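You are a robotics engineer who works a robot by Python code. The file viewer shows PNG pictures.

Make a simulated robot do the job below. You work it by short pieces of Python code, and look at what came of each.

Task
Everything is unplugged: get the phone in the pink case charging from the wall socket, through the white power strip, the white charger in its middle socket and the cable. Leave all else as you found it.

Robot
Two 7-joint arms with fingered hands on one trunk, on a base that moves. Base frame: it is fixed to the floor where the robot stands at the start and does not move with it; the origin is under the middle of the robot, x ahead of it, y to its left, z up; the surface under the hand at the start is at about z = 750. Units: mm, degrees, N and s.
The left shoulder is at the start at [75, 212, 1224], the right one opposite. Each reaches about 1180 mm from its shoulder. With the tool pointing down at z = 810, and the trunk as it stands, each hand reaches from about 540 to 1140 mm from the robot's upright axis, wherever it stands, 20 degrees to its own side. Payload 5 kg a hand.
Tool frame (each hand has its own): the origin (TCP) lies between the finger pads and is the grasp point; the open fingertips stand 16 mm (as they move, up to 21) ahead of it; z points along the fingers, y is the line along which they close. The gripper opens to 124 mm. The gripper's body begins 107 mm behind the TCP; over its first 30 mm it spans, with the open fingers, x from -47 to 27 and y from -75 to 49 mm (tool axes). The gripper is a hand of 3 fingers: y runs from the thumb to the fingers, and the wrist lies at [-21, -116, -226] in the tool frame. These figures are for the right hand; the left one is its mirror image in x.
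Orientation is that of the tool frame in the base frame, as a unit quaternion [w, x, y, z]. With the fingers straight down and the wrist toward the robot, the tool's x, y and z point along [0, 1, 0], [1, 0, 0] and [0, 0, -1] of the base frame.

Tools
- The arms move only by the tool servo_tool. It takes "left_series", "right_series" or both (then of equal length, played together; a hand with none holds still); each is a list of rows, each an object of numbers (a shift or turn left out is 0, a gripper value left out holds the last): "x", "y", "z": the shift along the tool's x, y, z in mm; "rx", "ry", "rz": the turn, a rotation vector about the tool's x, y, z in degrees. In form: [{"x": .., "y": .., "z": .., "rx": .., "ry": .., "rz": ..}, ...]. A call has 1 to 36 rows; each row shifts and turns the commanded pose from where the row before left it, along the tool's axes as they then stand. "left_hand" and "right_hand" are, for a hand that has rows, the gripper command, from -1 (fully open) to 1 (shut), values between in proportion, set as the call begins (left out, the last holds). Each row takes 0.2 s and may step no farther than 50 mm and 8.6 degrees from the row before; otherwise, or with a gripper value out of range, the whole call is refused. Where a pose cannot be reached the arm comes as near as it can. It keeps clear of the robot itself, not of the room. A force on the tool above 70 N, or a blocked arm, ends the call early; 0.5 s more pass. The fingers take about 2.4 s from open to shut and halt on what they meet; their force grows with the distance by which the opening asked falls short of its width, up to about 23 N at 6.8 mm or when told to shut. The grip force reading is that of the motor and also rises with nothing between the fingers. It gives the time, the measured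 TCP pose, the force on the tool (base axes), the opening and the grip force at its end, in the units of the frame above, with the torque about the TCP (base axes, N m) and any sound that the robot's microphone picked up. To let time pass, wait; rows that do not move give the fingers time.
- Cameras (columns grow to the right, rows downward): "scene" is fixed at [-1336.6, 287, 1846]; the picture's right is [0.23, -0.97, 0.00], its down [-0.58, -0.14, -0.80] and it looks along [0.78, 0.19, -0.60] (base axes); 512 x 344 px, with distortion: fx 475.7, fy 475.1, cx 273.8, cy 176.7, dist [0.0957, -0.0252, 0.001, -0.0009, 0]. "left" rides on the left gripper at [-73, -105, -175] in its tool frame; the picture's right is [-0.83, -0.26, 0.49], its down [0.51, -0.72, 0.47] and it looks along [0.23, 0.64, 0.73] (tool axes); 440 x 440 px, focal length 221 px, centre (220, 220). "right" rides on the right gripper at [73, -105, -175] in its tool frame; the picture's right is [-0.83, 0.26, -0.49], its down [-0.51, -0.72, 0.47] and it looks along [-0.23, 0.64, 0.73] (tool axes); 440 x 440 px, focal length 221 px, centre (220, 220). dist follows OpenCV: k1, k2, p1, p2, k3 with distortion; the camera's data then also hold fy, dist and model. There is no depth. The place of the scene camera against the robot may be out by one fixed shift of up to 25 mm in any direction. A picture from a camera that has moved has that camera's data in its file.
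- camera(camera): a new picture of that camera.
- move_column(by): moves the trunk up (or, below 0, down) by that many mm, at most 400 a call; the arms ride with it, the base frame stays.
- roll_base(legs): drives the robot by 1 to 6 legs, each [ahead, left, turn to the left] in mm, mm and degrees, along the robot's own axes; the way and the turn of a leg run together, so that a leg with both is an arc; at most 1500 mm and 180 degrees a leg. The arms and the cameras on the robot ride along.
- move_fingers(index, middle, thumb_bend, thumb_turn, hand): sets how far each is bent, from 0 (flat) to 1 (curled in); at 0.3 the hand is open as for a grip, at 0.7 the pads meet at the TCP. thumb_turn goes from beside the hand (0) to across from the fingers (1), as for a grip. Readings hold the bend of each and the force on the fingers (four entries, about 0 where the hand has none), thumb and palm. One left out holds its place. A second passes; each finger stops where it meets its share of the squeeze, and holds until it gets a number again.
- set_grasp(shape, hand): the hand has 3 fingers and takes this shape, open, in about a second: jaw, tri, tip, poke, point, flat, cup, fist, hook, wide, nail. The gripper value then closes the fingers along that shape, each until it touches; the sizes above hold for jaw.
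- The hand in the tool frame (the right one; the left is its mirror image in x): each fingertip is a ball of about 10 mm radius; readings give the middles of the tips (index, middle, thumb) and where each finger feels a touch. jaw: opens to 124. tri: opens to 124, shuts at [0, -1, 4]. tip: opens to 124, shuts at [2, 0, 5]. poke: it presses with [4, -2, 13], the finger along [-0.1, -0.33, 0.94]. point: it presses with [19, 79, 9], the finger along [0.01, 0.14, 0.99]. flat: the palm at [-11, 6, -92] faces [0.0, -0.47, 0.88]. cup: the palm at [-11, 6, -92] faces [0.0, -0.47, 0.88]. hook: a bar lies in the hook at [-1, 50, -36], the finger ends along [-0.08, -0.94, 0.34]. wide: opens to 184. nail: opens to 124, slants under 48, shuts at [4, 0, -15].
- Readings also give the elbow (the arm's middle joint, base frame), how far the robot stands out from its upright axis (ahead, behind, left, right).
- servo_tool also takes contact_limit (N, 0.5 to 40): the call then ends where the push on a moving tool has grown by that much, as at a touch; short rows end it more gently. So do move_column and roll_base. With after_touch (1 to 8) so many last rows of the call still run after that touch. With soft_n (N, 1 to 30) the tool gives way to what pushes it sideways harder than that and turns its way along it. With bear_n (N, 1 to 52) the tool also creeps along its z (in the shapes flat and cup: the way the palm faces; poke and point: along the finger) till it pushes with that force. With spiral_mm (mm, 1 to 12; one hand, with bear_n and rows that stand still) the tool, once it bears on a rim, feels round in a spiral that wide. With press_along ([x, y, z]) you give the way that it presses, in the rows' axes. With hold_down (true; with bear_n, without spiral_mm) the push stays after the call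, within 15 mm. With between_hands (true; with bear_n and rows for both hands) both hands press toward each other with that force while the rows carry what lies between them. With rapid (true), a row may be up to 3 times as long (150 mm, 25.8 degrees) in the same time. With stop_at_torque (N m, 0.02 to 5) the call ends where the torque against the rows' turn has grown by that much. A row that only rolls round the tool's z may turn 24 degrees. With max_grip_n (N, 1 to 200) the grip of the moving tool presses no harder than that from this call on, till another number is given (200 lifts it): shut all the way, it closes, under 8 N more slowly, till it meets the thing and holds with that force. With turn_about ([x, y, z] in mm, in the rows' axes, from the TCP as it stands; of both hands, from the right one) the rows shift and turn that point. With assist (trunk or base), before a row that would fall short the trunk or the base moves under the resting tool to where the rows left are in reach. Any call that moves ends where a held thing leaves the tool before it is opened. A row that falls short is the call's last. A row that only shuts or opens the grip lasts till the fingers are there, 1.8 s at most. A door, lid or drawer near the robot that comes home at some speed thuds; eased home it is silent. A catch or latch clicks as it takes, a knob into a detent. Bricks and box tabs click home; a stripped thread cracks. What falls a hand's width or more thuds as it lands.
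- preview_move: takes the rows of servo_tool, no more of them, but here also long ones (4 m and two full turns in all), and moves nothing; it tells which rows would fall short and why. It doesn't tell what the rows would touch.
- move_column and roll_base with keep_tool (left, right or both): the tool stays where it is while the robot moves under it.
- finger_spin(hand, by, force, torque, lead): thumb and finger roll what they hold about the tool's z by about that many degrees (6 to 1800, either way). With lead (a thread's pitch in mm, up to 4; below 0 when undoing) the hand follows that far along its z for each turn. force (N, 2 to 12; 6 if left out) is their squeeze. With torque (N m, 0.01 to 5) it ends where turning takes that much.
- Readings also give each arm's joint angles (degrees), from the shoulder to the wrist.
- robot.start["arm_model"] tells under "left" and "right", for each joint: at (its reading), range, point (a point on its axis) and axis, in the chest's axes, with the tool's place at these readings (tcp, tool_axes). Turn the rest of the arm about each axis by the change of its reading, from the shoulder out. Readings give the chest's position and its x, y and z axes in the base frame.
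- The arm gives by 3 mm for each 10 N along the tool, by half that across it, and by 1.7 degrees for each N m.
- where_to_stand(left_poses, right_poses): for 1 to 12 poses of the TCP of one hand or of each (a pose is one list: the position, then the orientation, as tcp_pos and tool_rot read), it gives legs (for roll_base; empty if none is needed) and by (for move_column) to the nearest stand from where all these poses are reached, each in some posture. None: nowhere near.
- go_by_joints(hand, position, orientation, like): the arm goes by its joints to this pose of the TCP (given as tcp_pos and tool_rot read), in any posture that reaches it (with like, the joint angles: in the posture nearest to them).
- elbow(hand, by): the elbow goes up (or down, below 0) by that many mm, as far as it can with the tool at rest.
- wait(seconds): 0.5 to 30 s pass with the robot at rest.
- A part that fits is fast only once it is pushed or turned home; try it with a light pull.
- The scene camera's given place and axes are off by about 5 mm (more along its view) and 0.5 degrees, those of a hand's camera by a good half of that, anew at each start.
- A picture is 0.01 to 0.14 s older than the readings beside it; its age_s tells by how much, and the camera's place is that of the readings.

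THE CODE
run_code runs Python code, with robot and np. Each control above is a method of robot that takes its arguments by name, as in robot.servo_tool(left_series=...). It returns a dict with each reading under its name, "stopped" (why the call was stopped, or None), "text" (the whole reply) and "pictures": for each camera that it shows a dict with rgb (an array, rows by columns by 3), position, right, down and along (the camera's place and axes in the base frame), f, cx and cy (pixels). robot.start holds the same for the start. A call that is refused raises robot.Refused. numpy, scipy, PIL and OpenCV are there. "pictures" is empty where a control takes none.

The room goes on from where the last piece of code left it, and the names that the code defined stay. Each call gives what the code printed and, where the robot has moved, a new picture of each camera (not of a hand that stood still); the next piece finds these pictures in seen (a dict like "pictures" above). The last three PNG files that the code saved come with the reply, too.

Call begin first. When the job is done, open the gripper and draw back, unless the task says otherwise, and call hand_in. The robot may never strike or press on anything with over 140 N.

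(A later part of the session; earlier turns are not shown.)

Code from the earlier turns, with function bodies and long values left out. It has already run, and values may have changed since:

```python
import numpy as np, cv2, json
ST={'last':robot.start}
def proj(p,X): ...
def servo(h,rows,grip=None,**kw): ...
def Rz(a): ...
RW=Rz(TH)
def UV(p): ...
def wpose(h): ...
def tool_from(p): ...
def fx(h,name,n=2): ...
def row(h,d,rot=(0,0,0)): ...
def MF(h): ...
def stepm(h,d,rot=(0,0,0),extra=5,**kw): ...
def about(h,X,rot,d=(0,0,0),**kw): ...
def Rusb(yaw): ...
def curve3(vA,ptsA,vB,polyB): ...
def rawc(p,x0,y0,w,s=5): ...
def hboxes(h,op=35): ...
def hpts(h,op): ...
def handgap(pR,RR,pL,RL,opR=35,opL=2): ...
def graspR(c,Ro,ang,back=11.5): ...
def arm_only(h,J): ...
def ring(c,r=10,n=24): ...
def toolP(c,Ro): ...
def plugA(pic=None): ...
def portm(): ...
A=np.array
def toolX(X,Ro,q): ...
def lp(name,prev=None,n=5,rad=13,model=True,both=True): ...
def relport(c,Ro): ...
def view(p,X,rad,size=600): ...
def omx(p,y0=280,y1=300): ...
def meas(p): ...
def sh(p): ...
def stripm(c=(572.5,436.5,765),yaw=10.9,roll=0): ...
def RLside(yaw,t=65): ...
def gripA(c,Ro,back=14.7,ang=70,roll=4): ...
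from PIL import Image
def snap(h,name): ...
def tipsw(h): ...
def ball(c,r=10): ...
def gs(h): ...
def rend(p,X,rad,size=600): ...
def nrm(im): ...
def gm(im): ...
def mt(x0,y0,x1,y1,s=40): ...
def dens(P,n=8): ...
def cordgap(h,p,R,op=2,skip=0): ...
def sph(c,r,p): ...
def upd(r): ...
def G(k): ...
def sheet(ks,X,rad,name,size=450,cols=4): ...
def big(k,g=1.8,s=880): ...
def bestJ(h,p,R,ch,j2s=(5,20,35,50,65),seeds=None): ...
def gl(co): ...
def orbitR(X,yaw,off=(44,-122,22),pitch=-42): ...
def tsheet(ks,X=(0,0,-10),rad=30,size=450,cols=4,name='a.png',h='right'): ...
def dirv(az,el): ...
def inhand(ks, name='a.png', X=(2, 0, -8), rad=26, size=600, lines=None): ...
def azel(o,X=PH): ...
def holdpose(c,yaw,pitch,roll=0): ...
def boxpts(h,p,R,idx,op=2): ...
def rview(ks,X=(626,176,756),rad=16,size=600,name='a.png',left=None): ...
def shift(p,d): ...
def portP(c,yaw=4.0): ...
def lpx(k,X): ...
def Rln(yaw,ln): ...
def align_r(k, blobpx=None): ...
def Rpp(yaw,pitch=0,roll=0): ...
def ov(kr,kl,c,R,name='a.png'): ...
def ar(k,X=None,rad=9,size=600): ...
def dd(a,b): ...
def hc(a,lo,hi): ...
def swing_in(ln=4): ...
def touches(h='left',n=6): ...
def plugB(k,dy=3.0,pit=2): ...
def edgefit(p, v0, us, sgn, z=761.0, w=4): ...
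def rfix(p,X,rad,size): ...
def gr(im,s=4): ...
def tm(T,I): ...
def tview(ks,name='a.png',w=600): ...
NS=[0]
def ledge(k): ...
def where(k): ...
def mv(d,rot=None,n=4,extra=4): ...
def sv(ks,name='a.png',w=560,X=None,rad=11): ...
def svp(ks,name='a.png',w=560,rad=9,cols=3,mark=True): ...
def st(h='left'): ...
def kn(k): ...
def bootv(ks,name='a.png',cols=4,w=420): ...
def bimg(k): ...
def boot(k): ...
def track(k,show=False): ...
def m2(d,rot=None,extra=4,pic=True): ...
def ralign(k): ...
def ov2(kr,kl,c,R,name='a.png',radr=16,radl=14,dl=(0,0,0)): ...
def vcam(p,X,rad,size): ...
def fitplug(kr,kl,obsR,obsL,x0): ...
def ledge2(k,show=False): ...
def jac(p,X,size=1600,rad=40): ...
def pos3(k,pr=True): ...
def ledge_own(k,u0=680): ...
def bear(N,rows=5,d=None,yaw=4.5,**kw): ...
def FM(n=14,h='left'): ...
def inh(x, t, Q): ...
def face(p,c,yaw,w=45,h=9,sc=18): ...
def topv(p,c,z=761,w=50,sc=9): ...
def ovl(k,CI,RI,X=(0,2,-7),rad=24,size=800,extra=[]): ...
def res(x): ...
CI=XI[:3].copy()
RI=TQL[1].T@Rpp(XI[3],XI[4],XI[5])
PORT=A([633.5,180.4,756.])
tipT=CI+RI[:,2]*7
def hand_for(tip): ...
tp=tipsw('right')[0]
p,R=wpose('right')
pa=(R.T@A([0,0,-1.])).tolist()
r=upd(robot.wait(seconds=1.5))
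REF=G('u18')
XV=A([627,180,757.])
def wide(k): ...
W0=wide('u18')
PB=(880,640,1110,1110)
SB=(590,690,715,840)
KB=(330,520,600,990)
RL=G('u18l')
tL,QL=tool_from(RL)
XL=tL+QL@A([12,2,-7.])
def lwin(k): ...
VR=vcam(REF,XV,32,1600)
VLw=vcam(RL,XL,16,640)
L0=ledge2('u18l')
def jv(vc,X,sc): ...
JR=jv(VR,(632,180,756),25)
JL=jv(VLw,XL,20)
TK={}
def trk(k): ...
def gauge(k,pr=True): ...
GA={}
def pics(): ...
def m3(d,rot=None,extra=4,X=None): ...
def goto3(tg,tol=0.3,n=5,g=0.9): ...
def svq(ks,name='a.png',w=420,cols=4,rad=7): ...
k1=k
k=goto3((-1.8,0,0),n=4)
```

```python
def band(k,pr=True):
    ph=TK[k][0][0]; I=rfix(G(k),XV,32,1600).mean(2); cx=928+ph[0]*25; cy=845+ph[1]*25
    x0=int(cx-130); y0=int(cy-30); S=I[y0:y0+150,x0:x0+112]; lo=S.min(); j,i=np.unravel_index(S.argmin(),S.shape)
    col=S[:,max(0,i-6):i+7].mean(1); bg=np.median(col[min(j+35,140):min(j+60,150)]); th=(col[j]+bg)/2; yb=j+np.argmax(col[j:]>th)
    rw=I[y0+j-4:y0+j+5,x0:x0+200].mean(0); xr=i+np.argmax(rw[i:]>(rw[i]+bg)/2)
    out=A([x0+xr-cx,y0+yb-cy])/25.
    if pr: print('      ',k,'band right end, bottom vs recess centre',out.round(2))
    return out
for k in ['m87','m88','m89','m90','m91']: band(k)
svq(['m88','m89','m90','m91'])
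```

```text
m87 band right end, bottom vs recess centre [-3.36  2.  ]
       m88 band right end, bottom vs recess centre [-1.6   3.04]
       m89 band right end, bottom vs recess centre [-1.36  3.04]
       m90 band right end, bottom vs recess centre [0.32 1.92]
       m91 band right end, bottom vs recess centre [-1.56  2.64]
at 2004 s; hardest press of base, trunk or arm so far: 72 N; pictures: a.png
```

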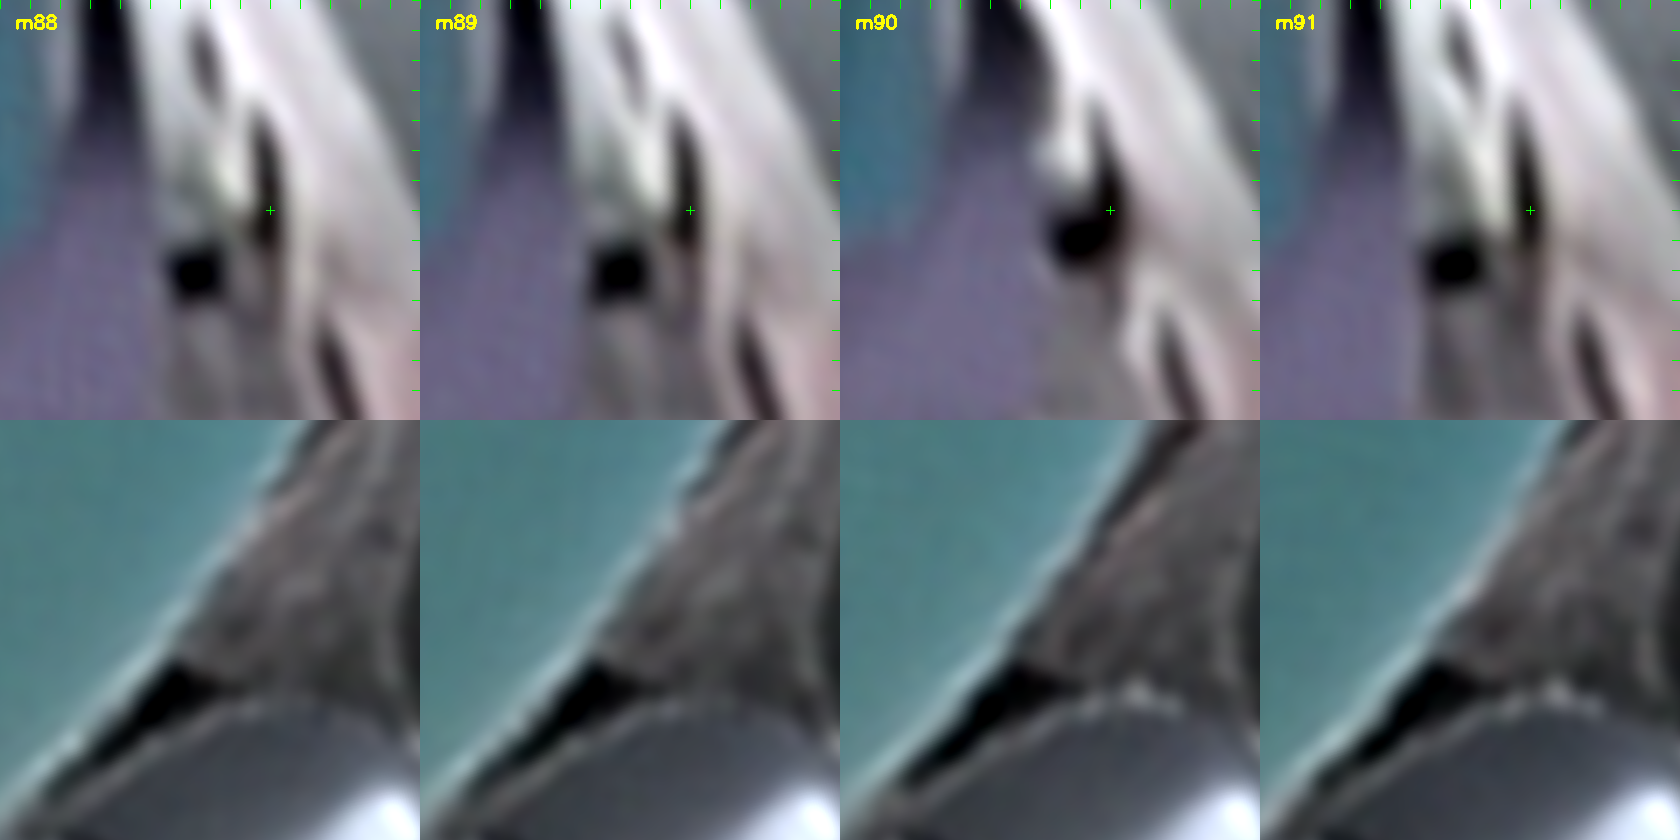

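```python
W1=wide('m91'); KB1=(640,660,820,1130); PB1=(960,640,1200,1150); L1=ledge2('m91l')
LB0=gr(rend(dict(RL,rgb=G('m91l')['rgb']),tL+QL@A([-14,0,-7.]),16,640)[0])
def slip(k):
    I=gr(rend(dict(RL,rgb=G(k+'l')['rgb']),tL+QL@A([-14,0,-7.]),16,640)[0]); x0,y0,x1,y1=250,250,500,440; m=100
    i,j,c=tm(LB0[y0:y1,x0:x1],cv2.copyMakeBorder(I,m,m,m,m,cv2.BORDER_REPLICATE)[y0:y1+2*m,x0:x1+2*m]); return A([i-m,j-m])/20.,c
PH91=TK['m91'][0][0].copy()
def gauge(k,pr=True):
    I=wide(k); o=[]
    for (x0,y0,x1,y1),m in ((PB1,120),(KB1,250)):
        i,j,c=tm(W1[y0:y1,x0:x1],cv2.copyMakeBorder(I,m,m,m,m,cv2.BORDER_REPLICATE)[y0:y1+2*m,x0:x1+2*m]); o.append((A([i-m,j-m])/25.,c))
    TK[k]=[(o[0][0]+PH91,o[0][1])]; kn_=(o[1][0]-o[0][0])/1.33; e=ledge2(k+'l')
    yw=np.radians(5.3); ax=A([np.cos(yw),np.sin(yw),0]); sd=A([-np.sin(yw),np.cos(yw),0])
    X=np.linalg.solve(np.vstack([JR@np.c_[ax,sd,[0,0,1.]],[0,1,-0.47]]),[kn_[0],kn_[1],-(e[0]-L1[0])])+A([-2.0,0.1,-0.7])
    s,c=slip(k); GA[k]=X
    if pr: print('      %s hand along/side/up'%k,X.round(2),'boot in hand',s.round(2),'phone',o[0][0].round(2),'cc',[round(x[1],2) for x in o],round(c,2),'yaw',round(e[1],1),'FR',MF('right') if 'right_mean force' in ST['last'] else '')
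    return X
for k in ['m88','m89','m90','m91']: gauge(k)
def bear(N,rows=5,d=None,yaw=5.3,rot=None,**kw):
    p,R=wpose('left'); pa=(R.T@Rz(yaw)@A([1.,0,0])).tolist()
    rs=[{}]*rows if d is None else [row('left',x_) for x_ in d]+[{}]*rows
    if rot is not None: rs=[row('left',(0,0,0),x_) for x_ in rot]+[{}]*rows; kw['turn_about']=tipT.tolist()
    r=servo('left',rs,bear_n=N,press_along=pa,**kw); F=MF('left'); print('bear',N,wpose('left')[0],F,r['left_width'],r['stopped'] or '')
    return F,pics()
k=goto3((-1.7,0,0.05),n=3); ks=[k]; band(k)
F,k=bear(2.0,rows=8); ks.append(k); band(k)
svq(ks,w=600)
```

```text
m88 hand along/side/up [-2.08 -0.54 -0.42] boot in hand [-0.1  0.1] phone [-0.24  0.44] cc [0.96, 0.98] 0.95 yaw 5.2 FR [-0.89 -2.43 14.95]
      m89 hand along/side/up [-2.02 -0.55 -0.41] boot in hand [-0.1  0.1] phone [-0.24  0.4 ] cc [0.95, 0.98] 0.95 yaw 5.2 FR [-0.89 -2.43 14.95]
      m90 hand along/side/up [-0.86 -0.18  0.14] boot in hand [0.   0.05] phone [0.08 0.12] cc [0.96, 0.91] 0.98 yaw 5.4 FR [-0.89 -2.43 14.95]
      m91 hand along/side/up [-2.   0.1 -0.7] boot in hand [0. 0.] phone [0. 0.] cc [1.0, 1.0] 1.0 yaw 5.4 FR [-0.89 -2.43 14.95]
[617.59 173.72 746.9 ] F [-0.17  0.4   0.99] M [0.01, -0.04, 0.01] 1.2  
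      m92 hand along/side/up [-1.09 -0.64 -0.19] boot in hand [0.   0.05] phone [0.08 0.12] cc [0.96, 0.97] 0.97 yaw 5.3 FR [-0.57 -2.14 14.97]
[616.11 174.91 748.1 ] F [0.01 0.06 0.26] M [-0.01, -0.02, 0.0] 1.2  
      m93 hand along/side/up [-1.92  0.04 -0.09] boot in hand [0.   0.05] phone [0. 0.] cc [0.97, 0.98] 0.97 yaw 5.3 FR [-1.08 -2.67 15.42]
       m93 band right end, bottom vs recess centre [-1.56  1.88]
bear 2.0 [618.4  175.34 748.5 ] [-1.24 -0.32 -0.08] 1.2 
      m94 hand along/side/up [-0.31  0.31  0.01] boot in hand [ 0.1 -0.1] phone [ 0.16 -0.08] cc [0.92, 0.97] 0.95 yaw 5.4 FR [-0.71 -2.32 14.85]
       m94 band right end, bottom vs recess centre [0.24 1.72]
at 2007 s; hardest press of base, trunk or arm so far: 72 N; pictures: scene, a.png
```

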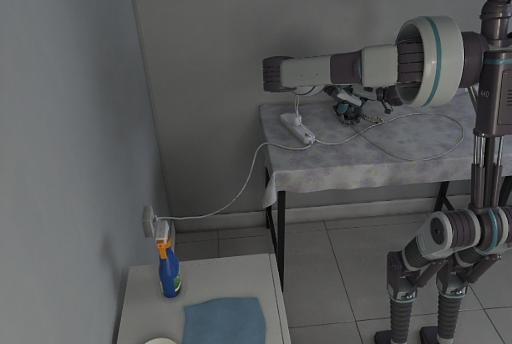

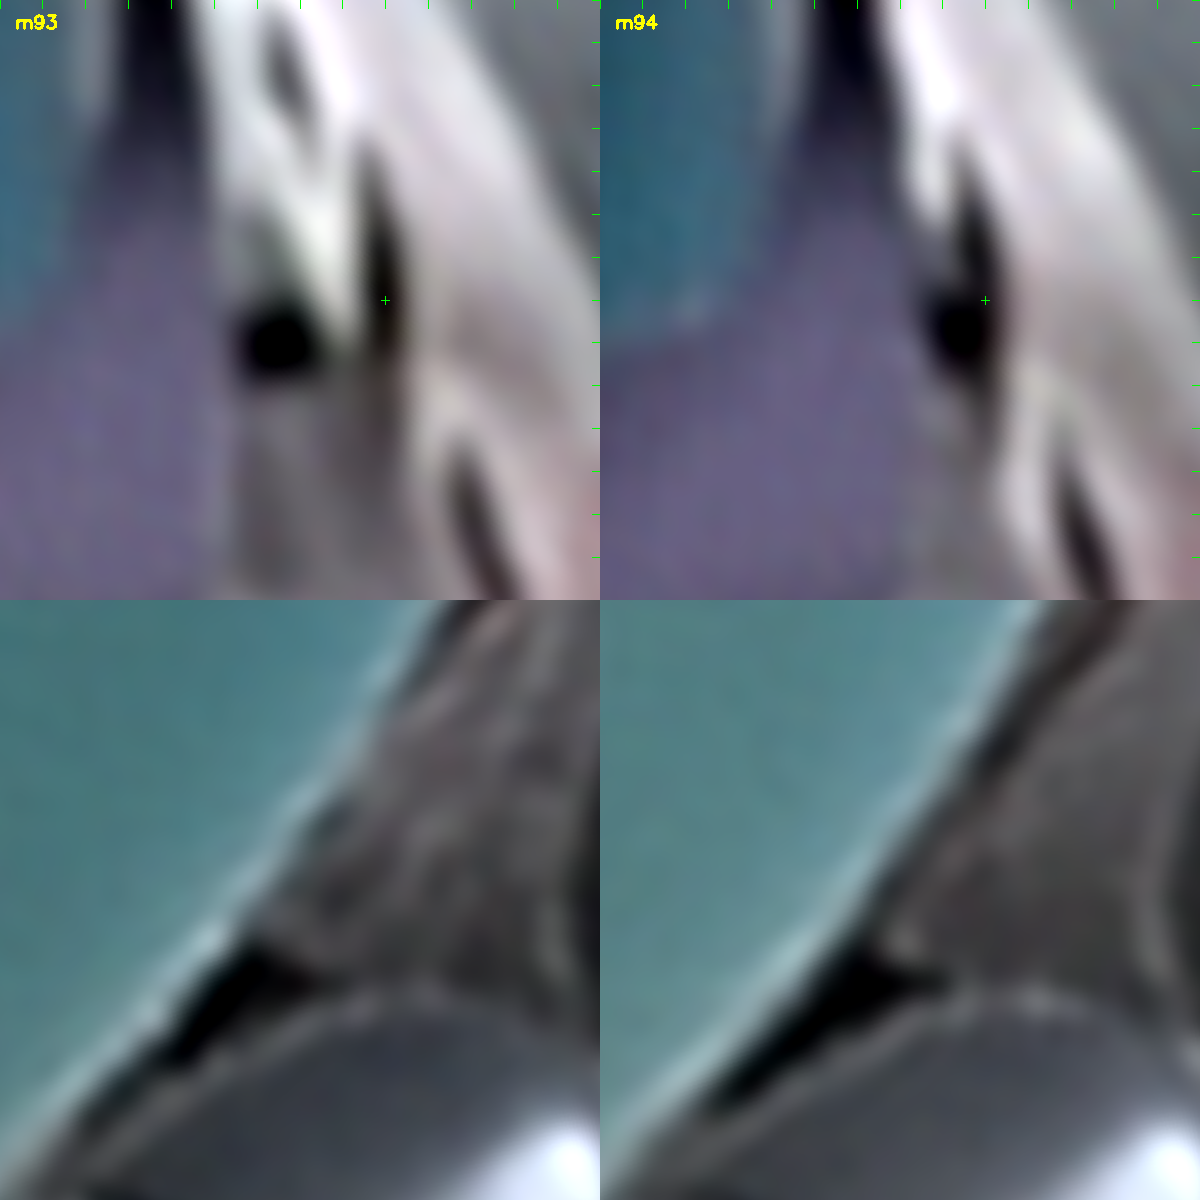

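```python
ks=[k]
for N in (3,4.5,6):
    F,k=bear(N,rows=7); ks.append(k)
    if abs(F[1])>1.3 or abs(F[2])>1.5: break
svq(ks); st()
```

```text
bear 3 [618.73 175.64 748.5 ] [-2.55 -0.35 -0.33] 1.2 
      m95 hand along/side/up [-0.21  0.39  0.02] boot in hand [ 0.1  -0.05] phone [ 0.2  -0.24] cc [0.93, 0.98] 0.95 yaw 5.2 FR [-0.24 -2.24 14.62]
bear 4.5 [619.92 176.27 747.2 ] [-3.29 -0.31  0.08] 1.2 
      m96 hand along/side/up [0.21 0.34 0.02] boot in hand [ 0.25 -0.05] phone [ 0.6 -0.4] cc [0.9, 0.97] 0.94 yaw 5.4 FR [ 0.2  -2.04 14.38]
bear 6 [620.45 175.96 747.2 ] [-4.67 -0.45  0.33] 1.2 
      m97 hand along/side/up [ 0.54  0.1  -0.14] boot in hand [0.3 0. ] phone [ 1.16 -0.56] cc [0.88, 0.97] 0.94 yaw 5.7 FR [ 1.32 -1.73 14.75]
  w 1.2 grip None {'gripper_force': 11.5, 'bend': [0.75, 1.0, 0.51, 1.0], 'finger forces': [12.1, 0.0, 0.1, 0.0, 16.6, 0.0], 'fingertips': [[-6.5, 9.5, -13.8], [12.2, -2.3, -71.4], [-2.8, -14.3, -15.9]], 'touch': [[-2.6, 3.2, -6.4], None, [-1.8, -6.0, -6.9]]}
at 2012 s; hardest press of base, trunk or arm so far: 72 N; pictures: scene, a.png
```

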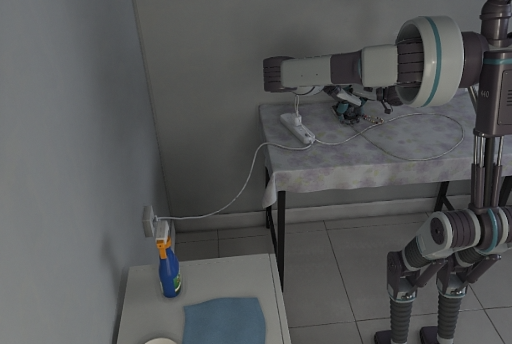

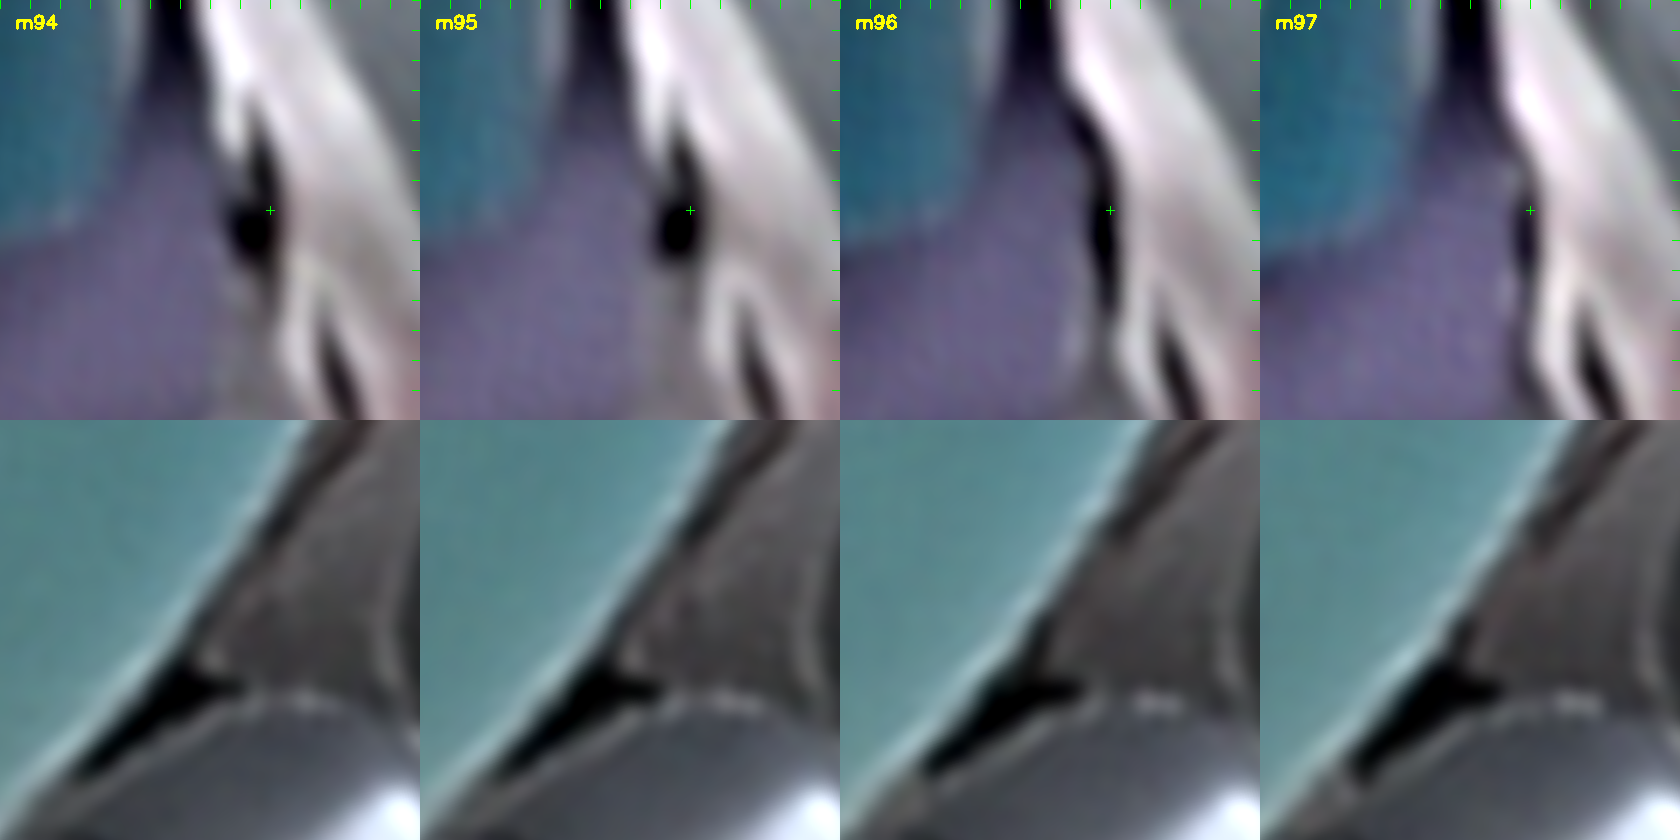

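```python
ks=[k]
for N in (7.5,9):
    F,k=bear(N,rows=7); ks.append(k)
    if abs(F[1])>1.5 or abs(F[2])>1.8: break
svq(ks); st()
inhand(['m94l',k+'l'],'b.png',X=(-2,2,-7),rad=26,size=750)
```

```text
bear 7.5 [621.22 176.32 748.  ] [-6.13 -0.19  0.9 ] 1.7 
      m98 hand along/side/up [-1.28  0.58  0.11] boot in hand [0.9 0.5] phone [ 1.92 -0.4 ] cc [0.87, 0.9] 0.91 yaw 6.1 FR [ 2.28 -1.66 14.07]
bear 9 [623.  174.8 748.4] [-7.39 -0.53  1.16] 1.9 
      m99 hand along/side/up [-0.72  0.46  0.1 ] boot in hand [1.6 0.7] phone [ 2.36 -0.48] cc [0.85, 0.92] 0.9 yaw 6.3 FR [ 3.39 -1.08 13.71]
  w 1.9 grip None {'gripper_force': 12.0, 'bend': [0.75, 1.0, 0.51, 1.0], 'finger forces': [12.1, 0.0, 0.1, 0.1, 16.0, 0.0], 'fingertips': [[-8.5, 10.2, -13.9], [12.2, -2.3, -71.4], [-5.3, -13.9, -15.8]], 'touch': [[-6.0, 3.2, -5.9], None, [-4.2, -6.6, -6.9]]}
at 2016 s; hardest press of base, trunk or arm so far: 72 N; pictures: scene, a.png, b.png
```

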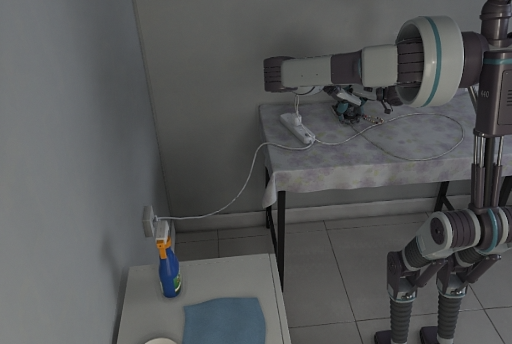

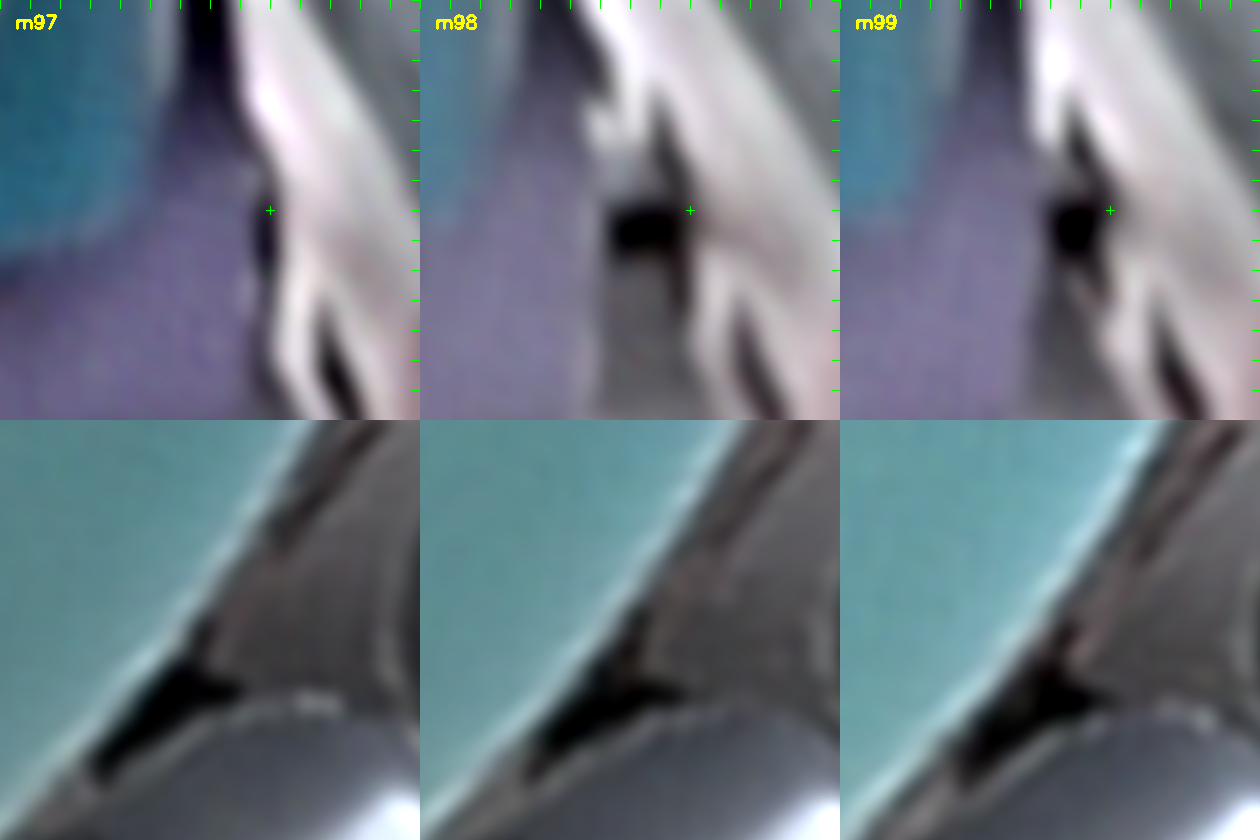

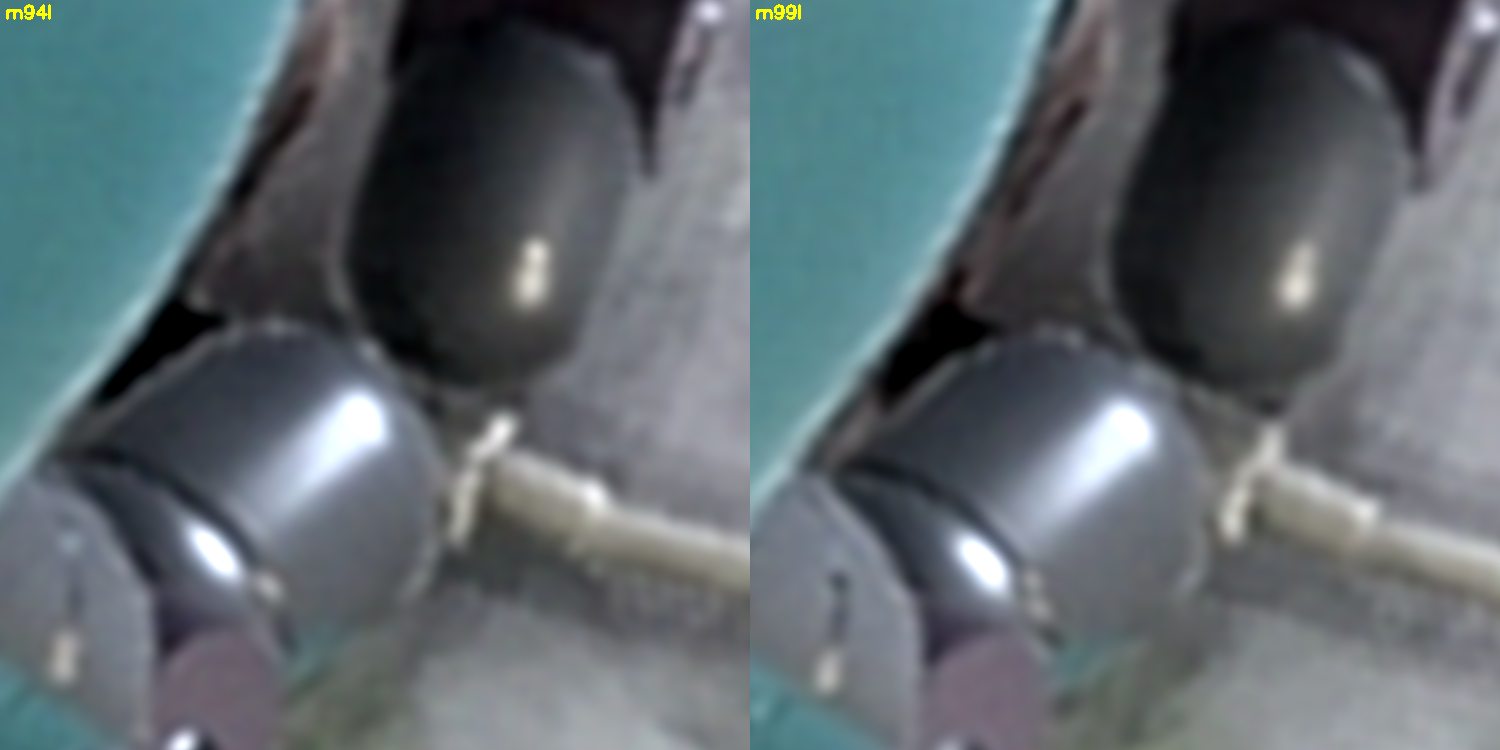

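```python
ks=[k]
F,k=bear(8,rows=6,grip=1,max_grip_n=18,yaw=6.0); ks.append(k); st()
if abs(F[1])<1.5 and abs(F[2])<2:
    F,k=bear(11.5,rows=7,yaw=6.0); ks.append(k); st()
svq(ks)
inhand(['m94l',k+'l'],'b.png',X=(-2,2,-7),rad=26,size=750)
```

```text
bear 8 [623.54 174.81 748.4 ] [-7.66 -0.66  1.13] 1.1 
      m100 hand along/side/up [ 1.86 -0.25  0.49] boot in hand [1.6  0.15] phone [ 2.68 -0.52] cc [0.76, 0.93] 0.88 yaw 6.1 FR [ 4.04 -1.1  14.6 ]
  w 1.1 grip None {'gripper_force': 18.6, 'bend': [0.75, 1.0, 0.52, 1.0], 'finger forces': [17.8, 0.0, 0.0, 0.0, 22.6, 0.0], 'fingertips': [[-7.1, 10.3, -14.0], [12.2, -2.3, -71.4], [-5.1, -13.4, -15.7]], 'touch': [[-4.3, 4.1, -7.3], None, [-2.7, -7.1, -7.2]]}
bear 11.5 [626.19 175.32 747.  ] [-9.31 -0.76  1.86] 1.1 
      m101 hand along/side/up [ 2.54 -0.08  0.93] boot in hand [2.1  0.35] phone [ 3.84 -0.4 ] cc [0.58, 0.9] 0.83 yaw 6.3 FR [ 5.45 -0.98 13.85]
  w 1.1 grip None {'gripper_force': 17.5, 'bend': [0.75, 1.0, 0.52, 1.0], 'finger forces': [17.5, 0.0, 0.0, 0.0, 23.7, 0.0], 'fingertips': [[-7.1, 10.3, -14.0], [12.2, -2.3, -71.4], [-5.0, -14.2, -15.7]], 'touch': [[-6.2, 3.0, -7.5], None, [-3.8, -7.0, -7.2]]}
at 2019 s; hardest press of base, trunk or arm so far: 72 N; pictures: scene, a.png, b.png
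```

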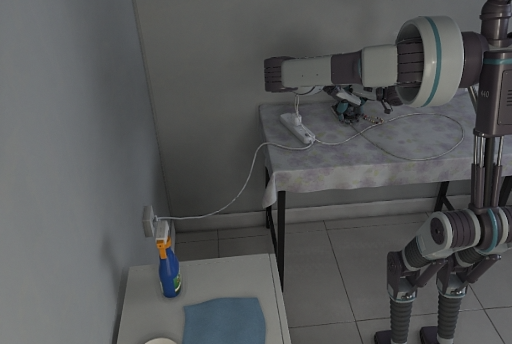

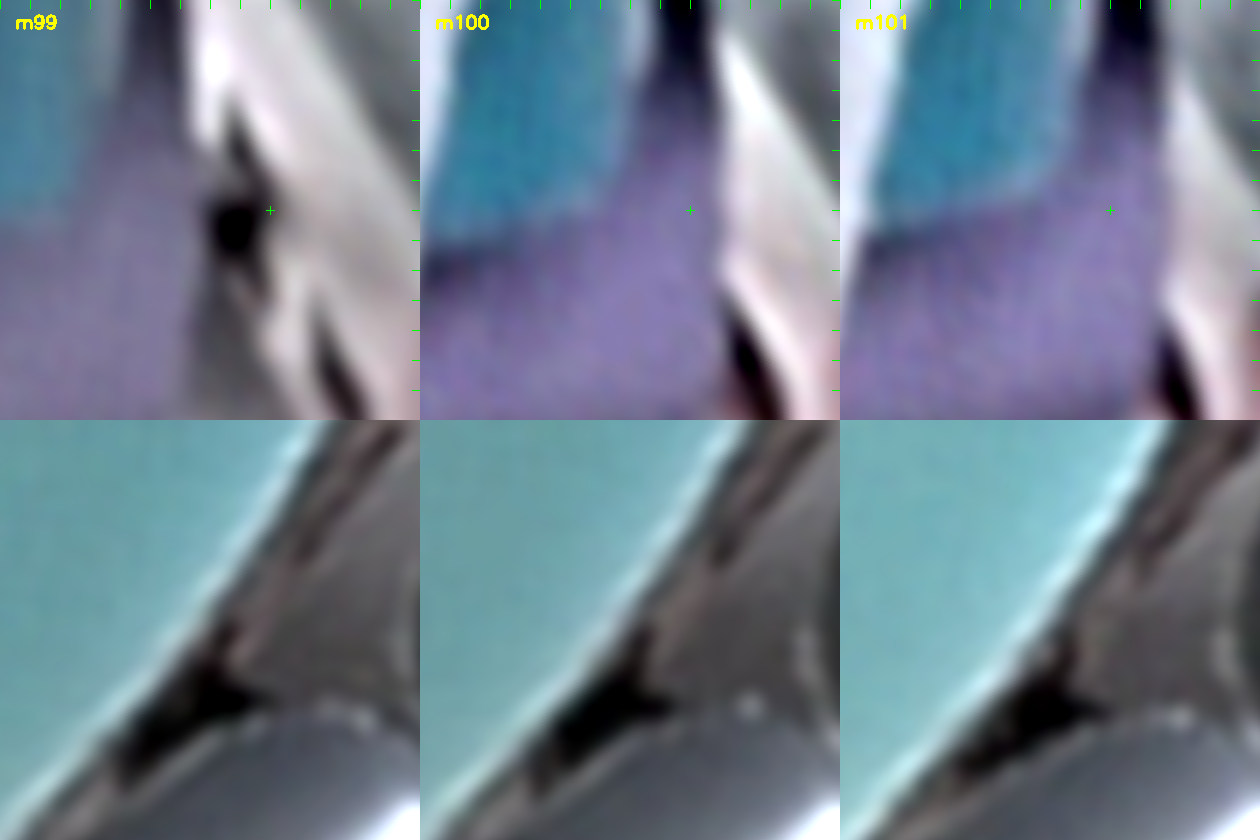

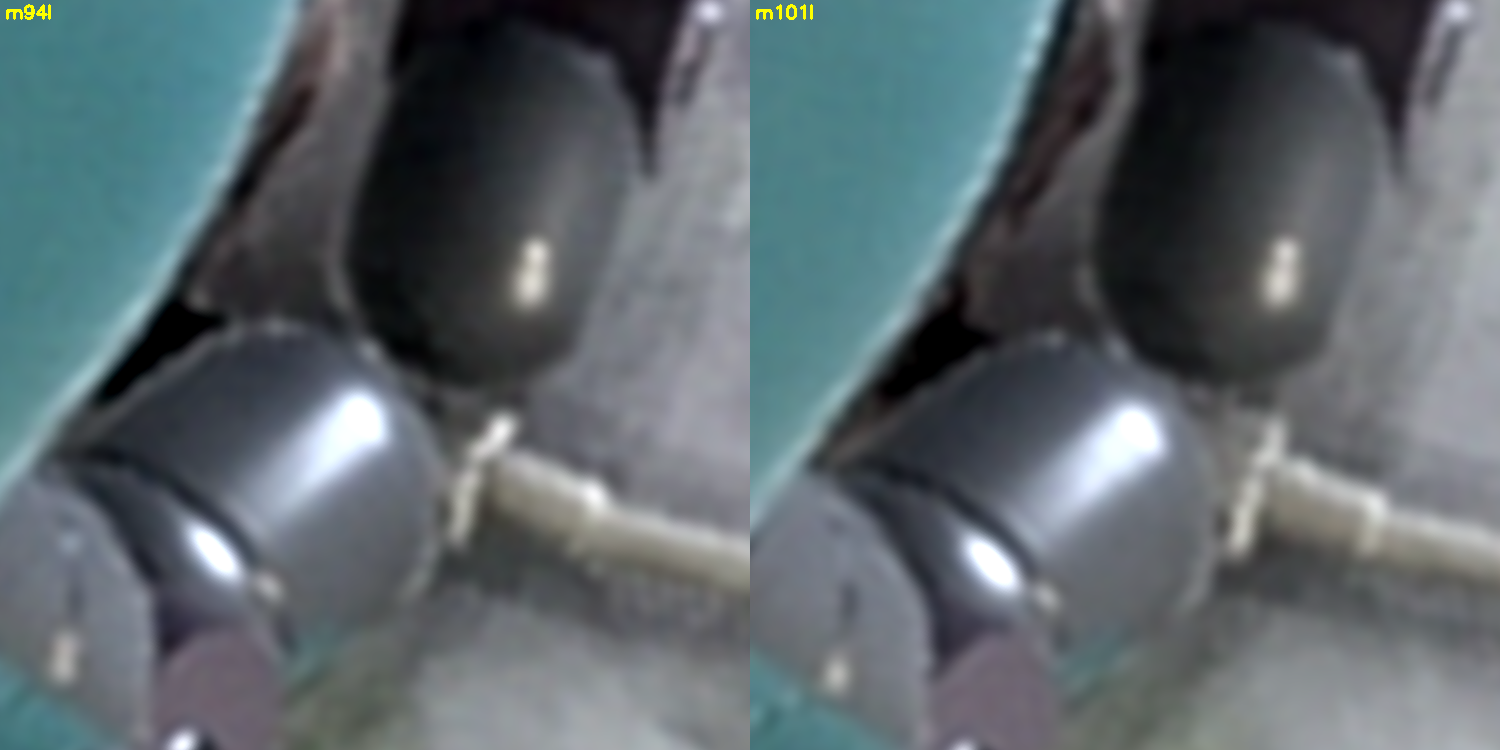

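```python
SL0=None
def slotl(k):
    I=gr(lwin(k+'l')); T_=gr(lwin('m99l'))[20:200,310:470]; m=100
    i,j,c=tm(T_,cv2.copyMakeBorder(I,m,m,m,m,cv2.BORDER_REPLICATE)[20:200+2*m,310:470+2*m]); return A([i-m,j-m])/20.,c
ks=[k]
for i in range(3):
    F,k=bear(9.5,rows=4,d=[(0,0,-0.6)],yaw=6.2); ks.append(k)
    if F[2]<0.2: break
svq(ks); st()
inhand(['m101l',k+'l'],'b.png',X=(-2,2,-7),rad=26,size=750)
```

```text
bear 9.5 [626.22 175.42 746.7 ] [-9.53 -0.6   3.3 ] 1.1 
      m102 hand along/side/up [ 2.45 -0.1   0.94] boot in hand [2.1 0.4] phone [ 4.08 -0.48] cc [0.5, 0.91] 0.83 yaw 6.4 FR [ 6.49 -0.97 15.42]
bear 9.5 [626.22 175.42 746.8 ] [-9.9  -0.59  3.29] 1.1 
      m103 hand along/side/up [ 2.43 -0.03  0.79] boot in hand [2.   0.45] phone [ 4.08 -0.68] cc [0.53, 0.9] 0.86 yaw 6.4 FR [ 6.4  -1.41 15.42]
bear 9.5 [625.22 174.73 746.6 ] [-10.03  -0.62   4.48] 1.2 
      m104 hand along/side/up [2.32 0.25 0.3 ] boot in hand [2.   0.65] phone [ 4.32 -0.68] cc [0.57, 0.91] 0.82 yaw 6.5 FR [ 6.6  -1.08 15.15]
  w 1.2 grip None {'gripper_force': 18.2, 'bend': [0.75, 1.0, 0.51, 1.0], 'finger forces': [19.0, 0.0, 0.0, 0.1, 26.8, 0.0], 'fingertips': [[-6.0, 10.5, -13.7], [12.2, -2.3, -71.4], [-5.0, -14.2, -15.7]], 'touch': [[-3.7, 3.2, -7.7], None, [-3.7, -7.6, -6.9]]}
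at 2024 s; hardest press of base, trunk or arm so far: 72 N; pictures: scene, a.png, b.png
```

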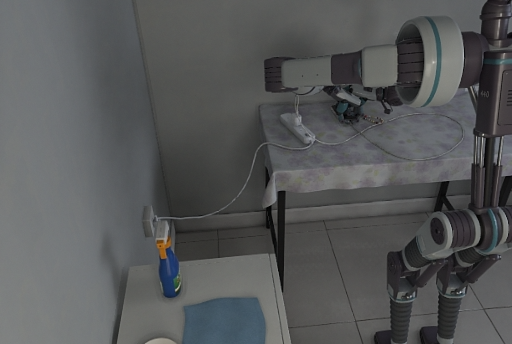

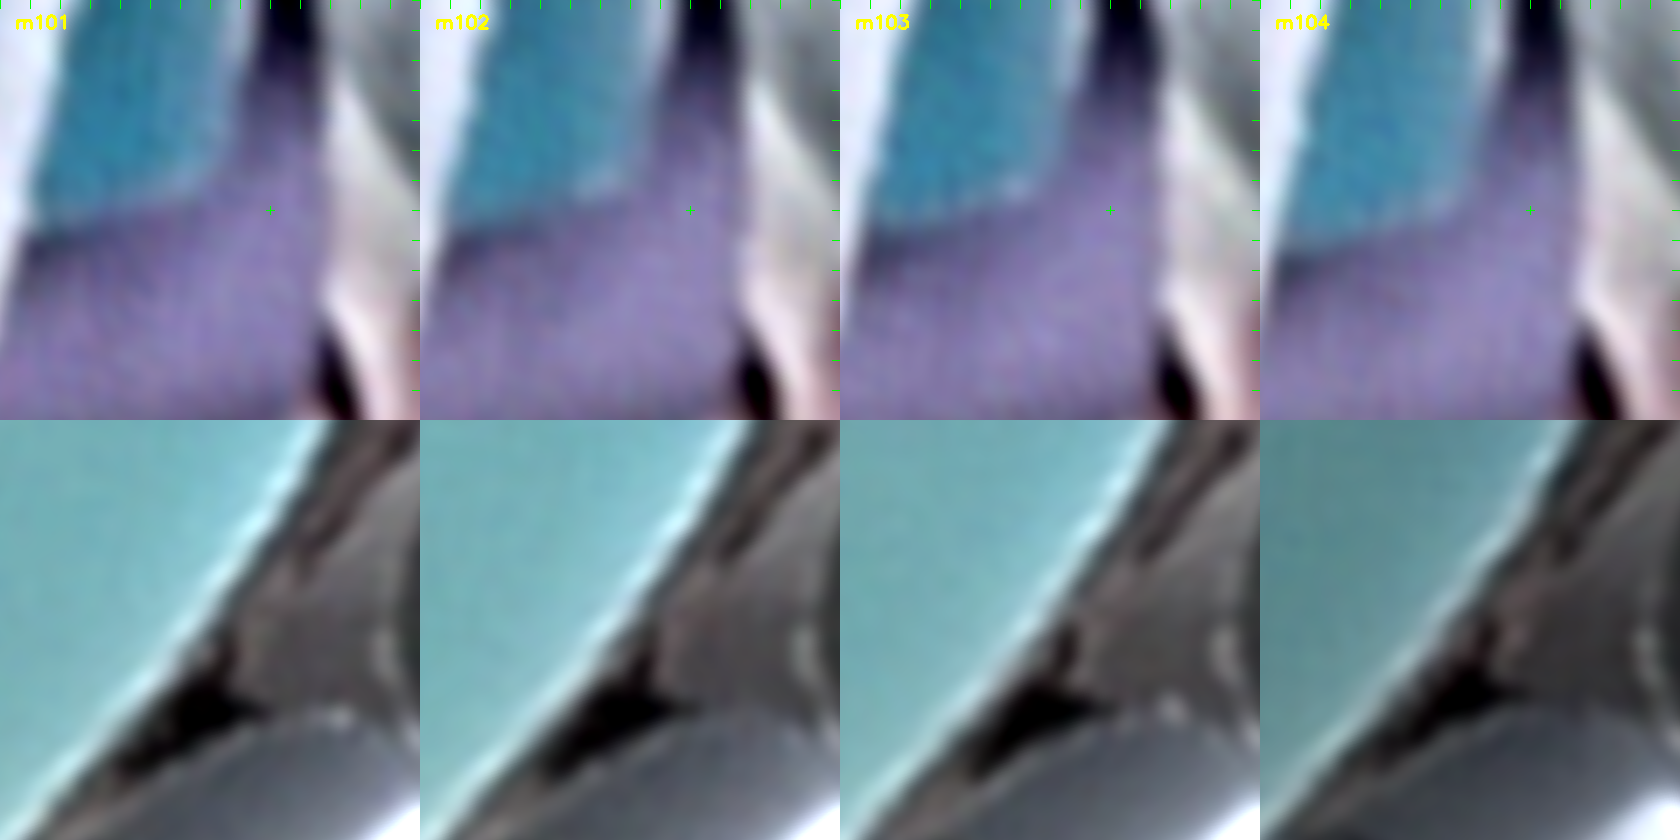

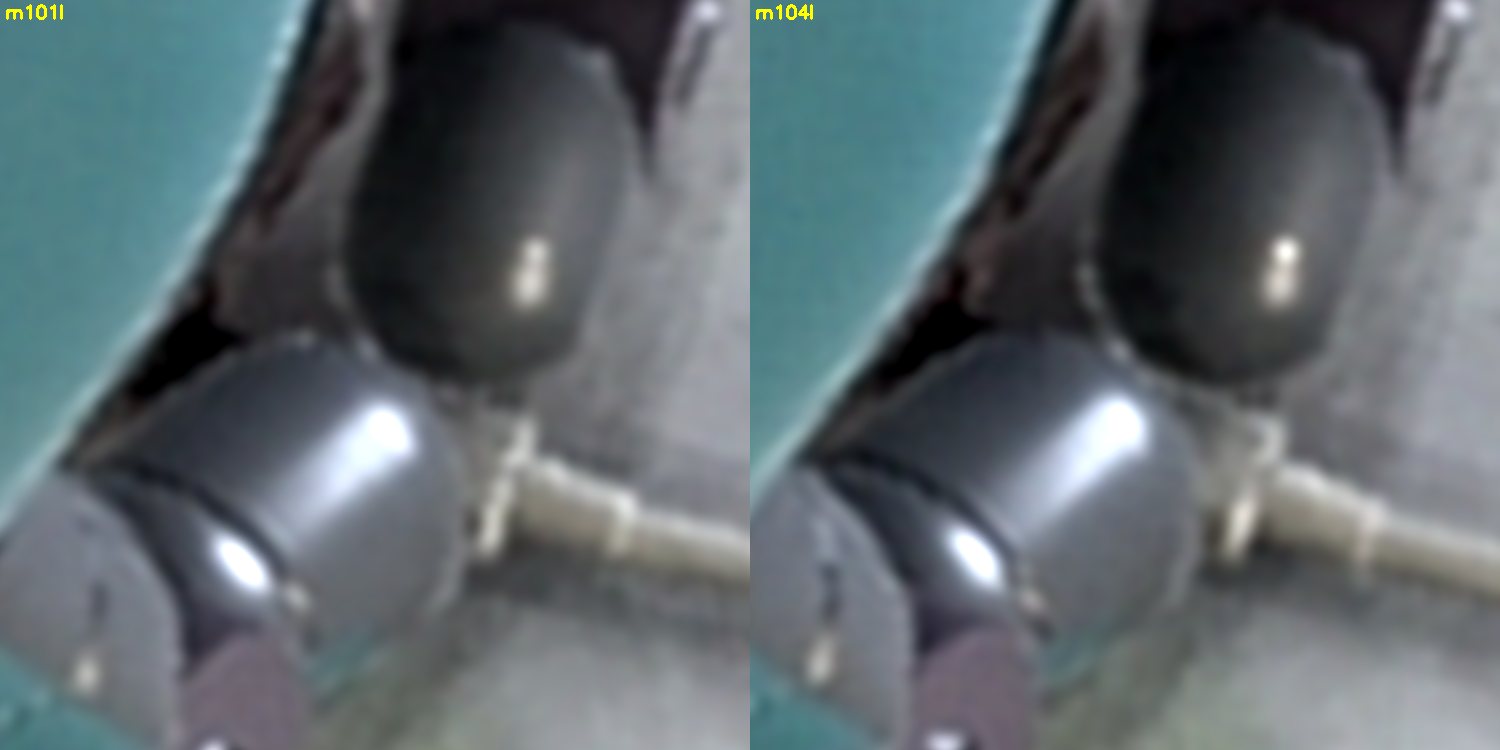

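```python
ks=[k]
for i in range(4):
    F,k=bear(9.5,rows=4,d=[(0,0,1.2 if i==0 else 0.7)],yaw=6.2); ks.append(k)
    if F[2]<0.3: break
svq(ks[-4:]); st()
inhand(['m101l',k+'l'],'b.png',X=(-2,2,-7),rad=26,size=750)
```

```text
bear 9.5 [625.16 174.85 747.1 ] [-9.23 -0.49  1.58] 1.0 
      m105 hand along/side/up [2.31 0.22 0.28] boot in hand [1.95 0.7 ] phone [ 4.24 -0.92] cc [0.63, 0.92] 0.82 yaw 6.5 FR [ 5.89 -1.26 15.17]
bear 9.5 [625.16 174.85 747.1 ] [-9.11 -0.56  1.52] 1.0 
      m106 hand along/side/up [2.34 0.23 0.28] boot in hand [1.95 0.65] phone [ 4.24 -0.92] cc [0.63, 0.92] 0.81 yaw 6.5 FR [ 5.81 -1.37 15.37]
bear 9.5 [626.55 175.72 747.4 ] [-9.05 -1.1  -0.32] 0.8 
      m107 hand along/side/up [2.32 0.34 0.59] boot in hand [1.9 0.7] phone [ 4.2  -1.04] cc [0.63, 0.92] 0.82 yaw 6.4 FR [ 5.91 -1.55 15.57]
  w 0.8 grip None {'gripper_force': 18.1, 'bend': [0.75, 1.0, 0.51, 1.0], 'finger forces': [19.3, 0.0, 0.0, 0.0, 24.7, 0.0], 'fingertips': [[-6.0, 10.5, -13.7], [12.2, -2.3, -71.4], [-3.0, -13.5, -16.0]], 'touch': [[-2.1, 2.9, -5.7], None, [-1.7, -5.9, -6.7]]}
at 2028 s; hardest press of base, trunk or arm so far: 72 N; pictures: scene, a.png, b.png
```

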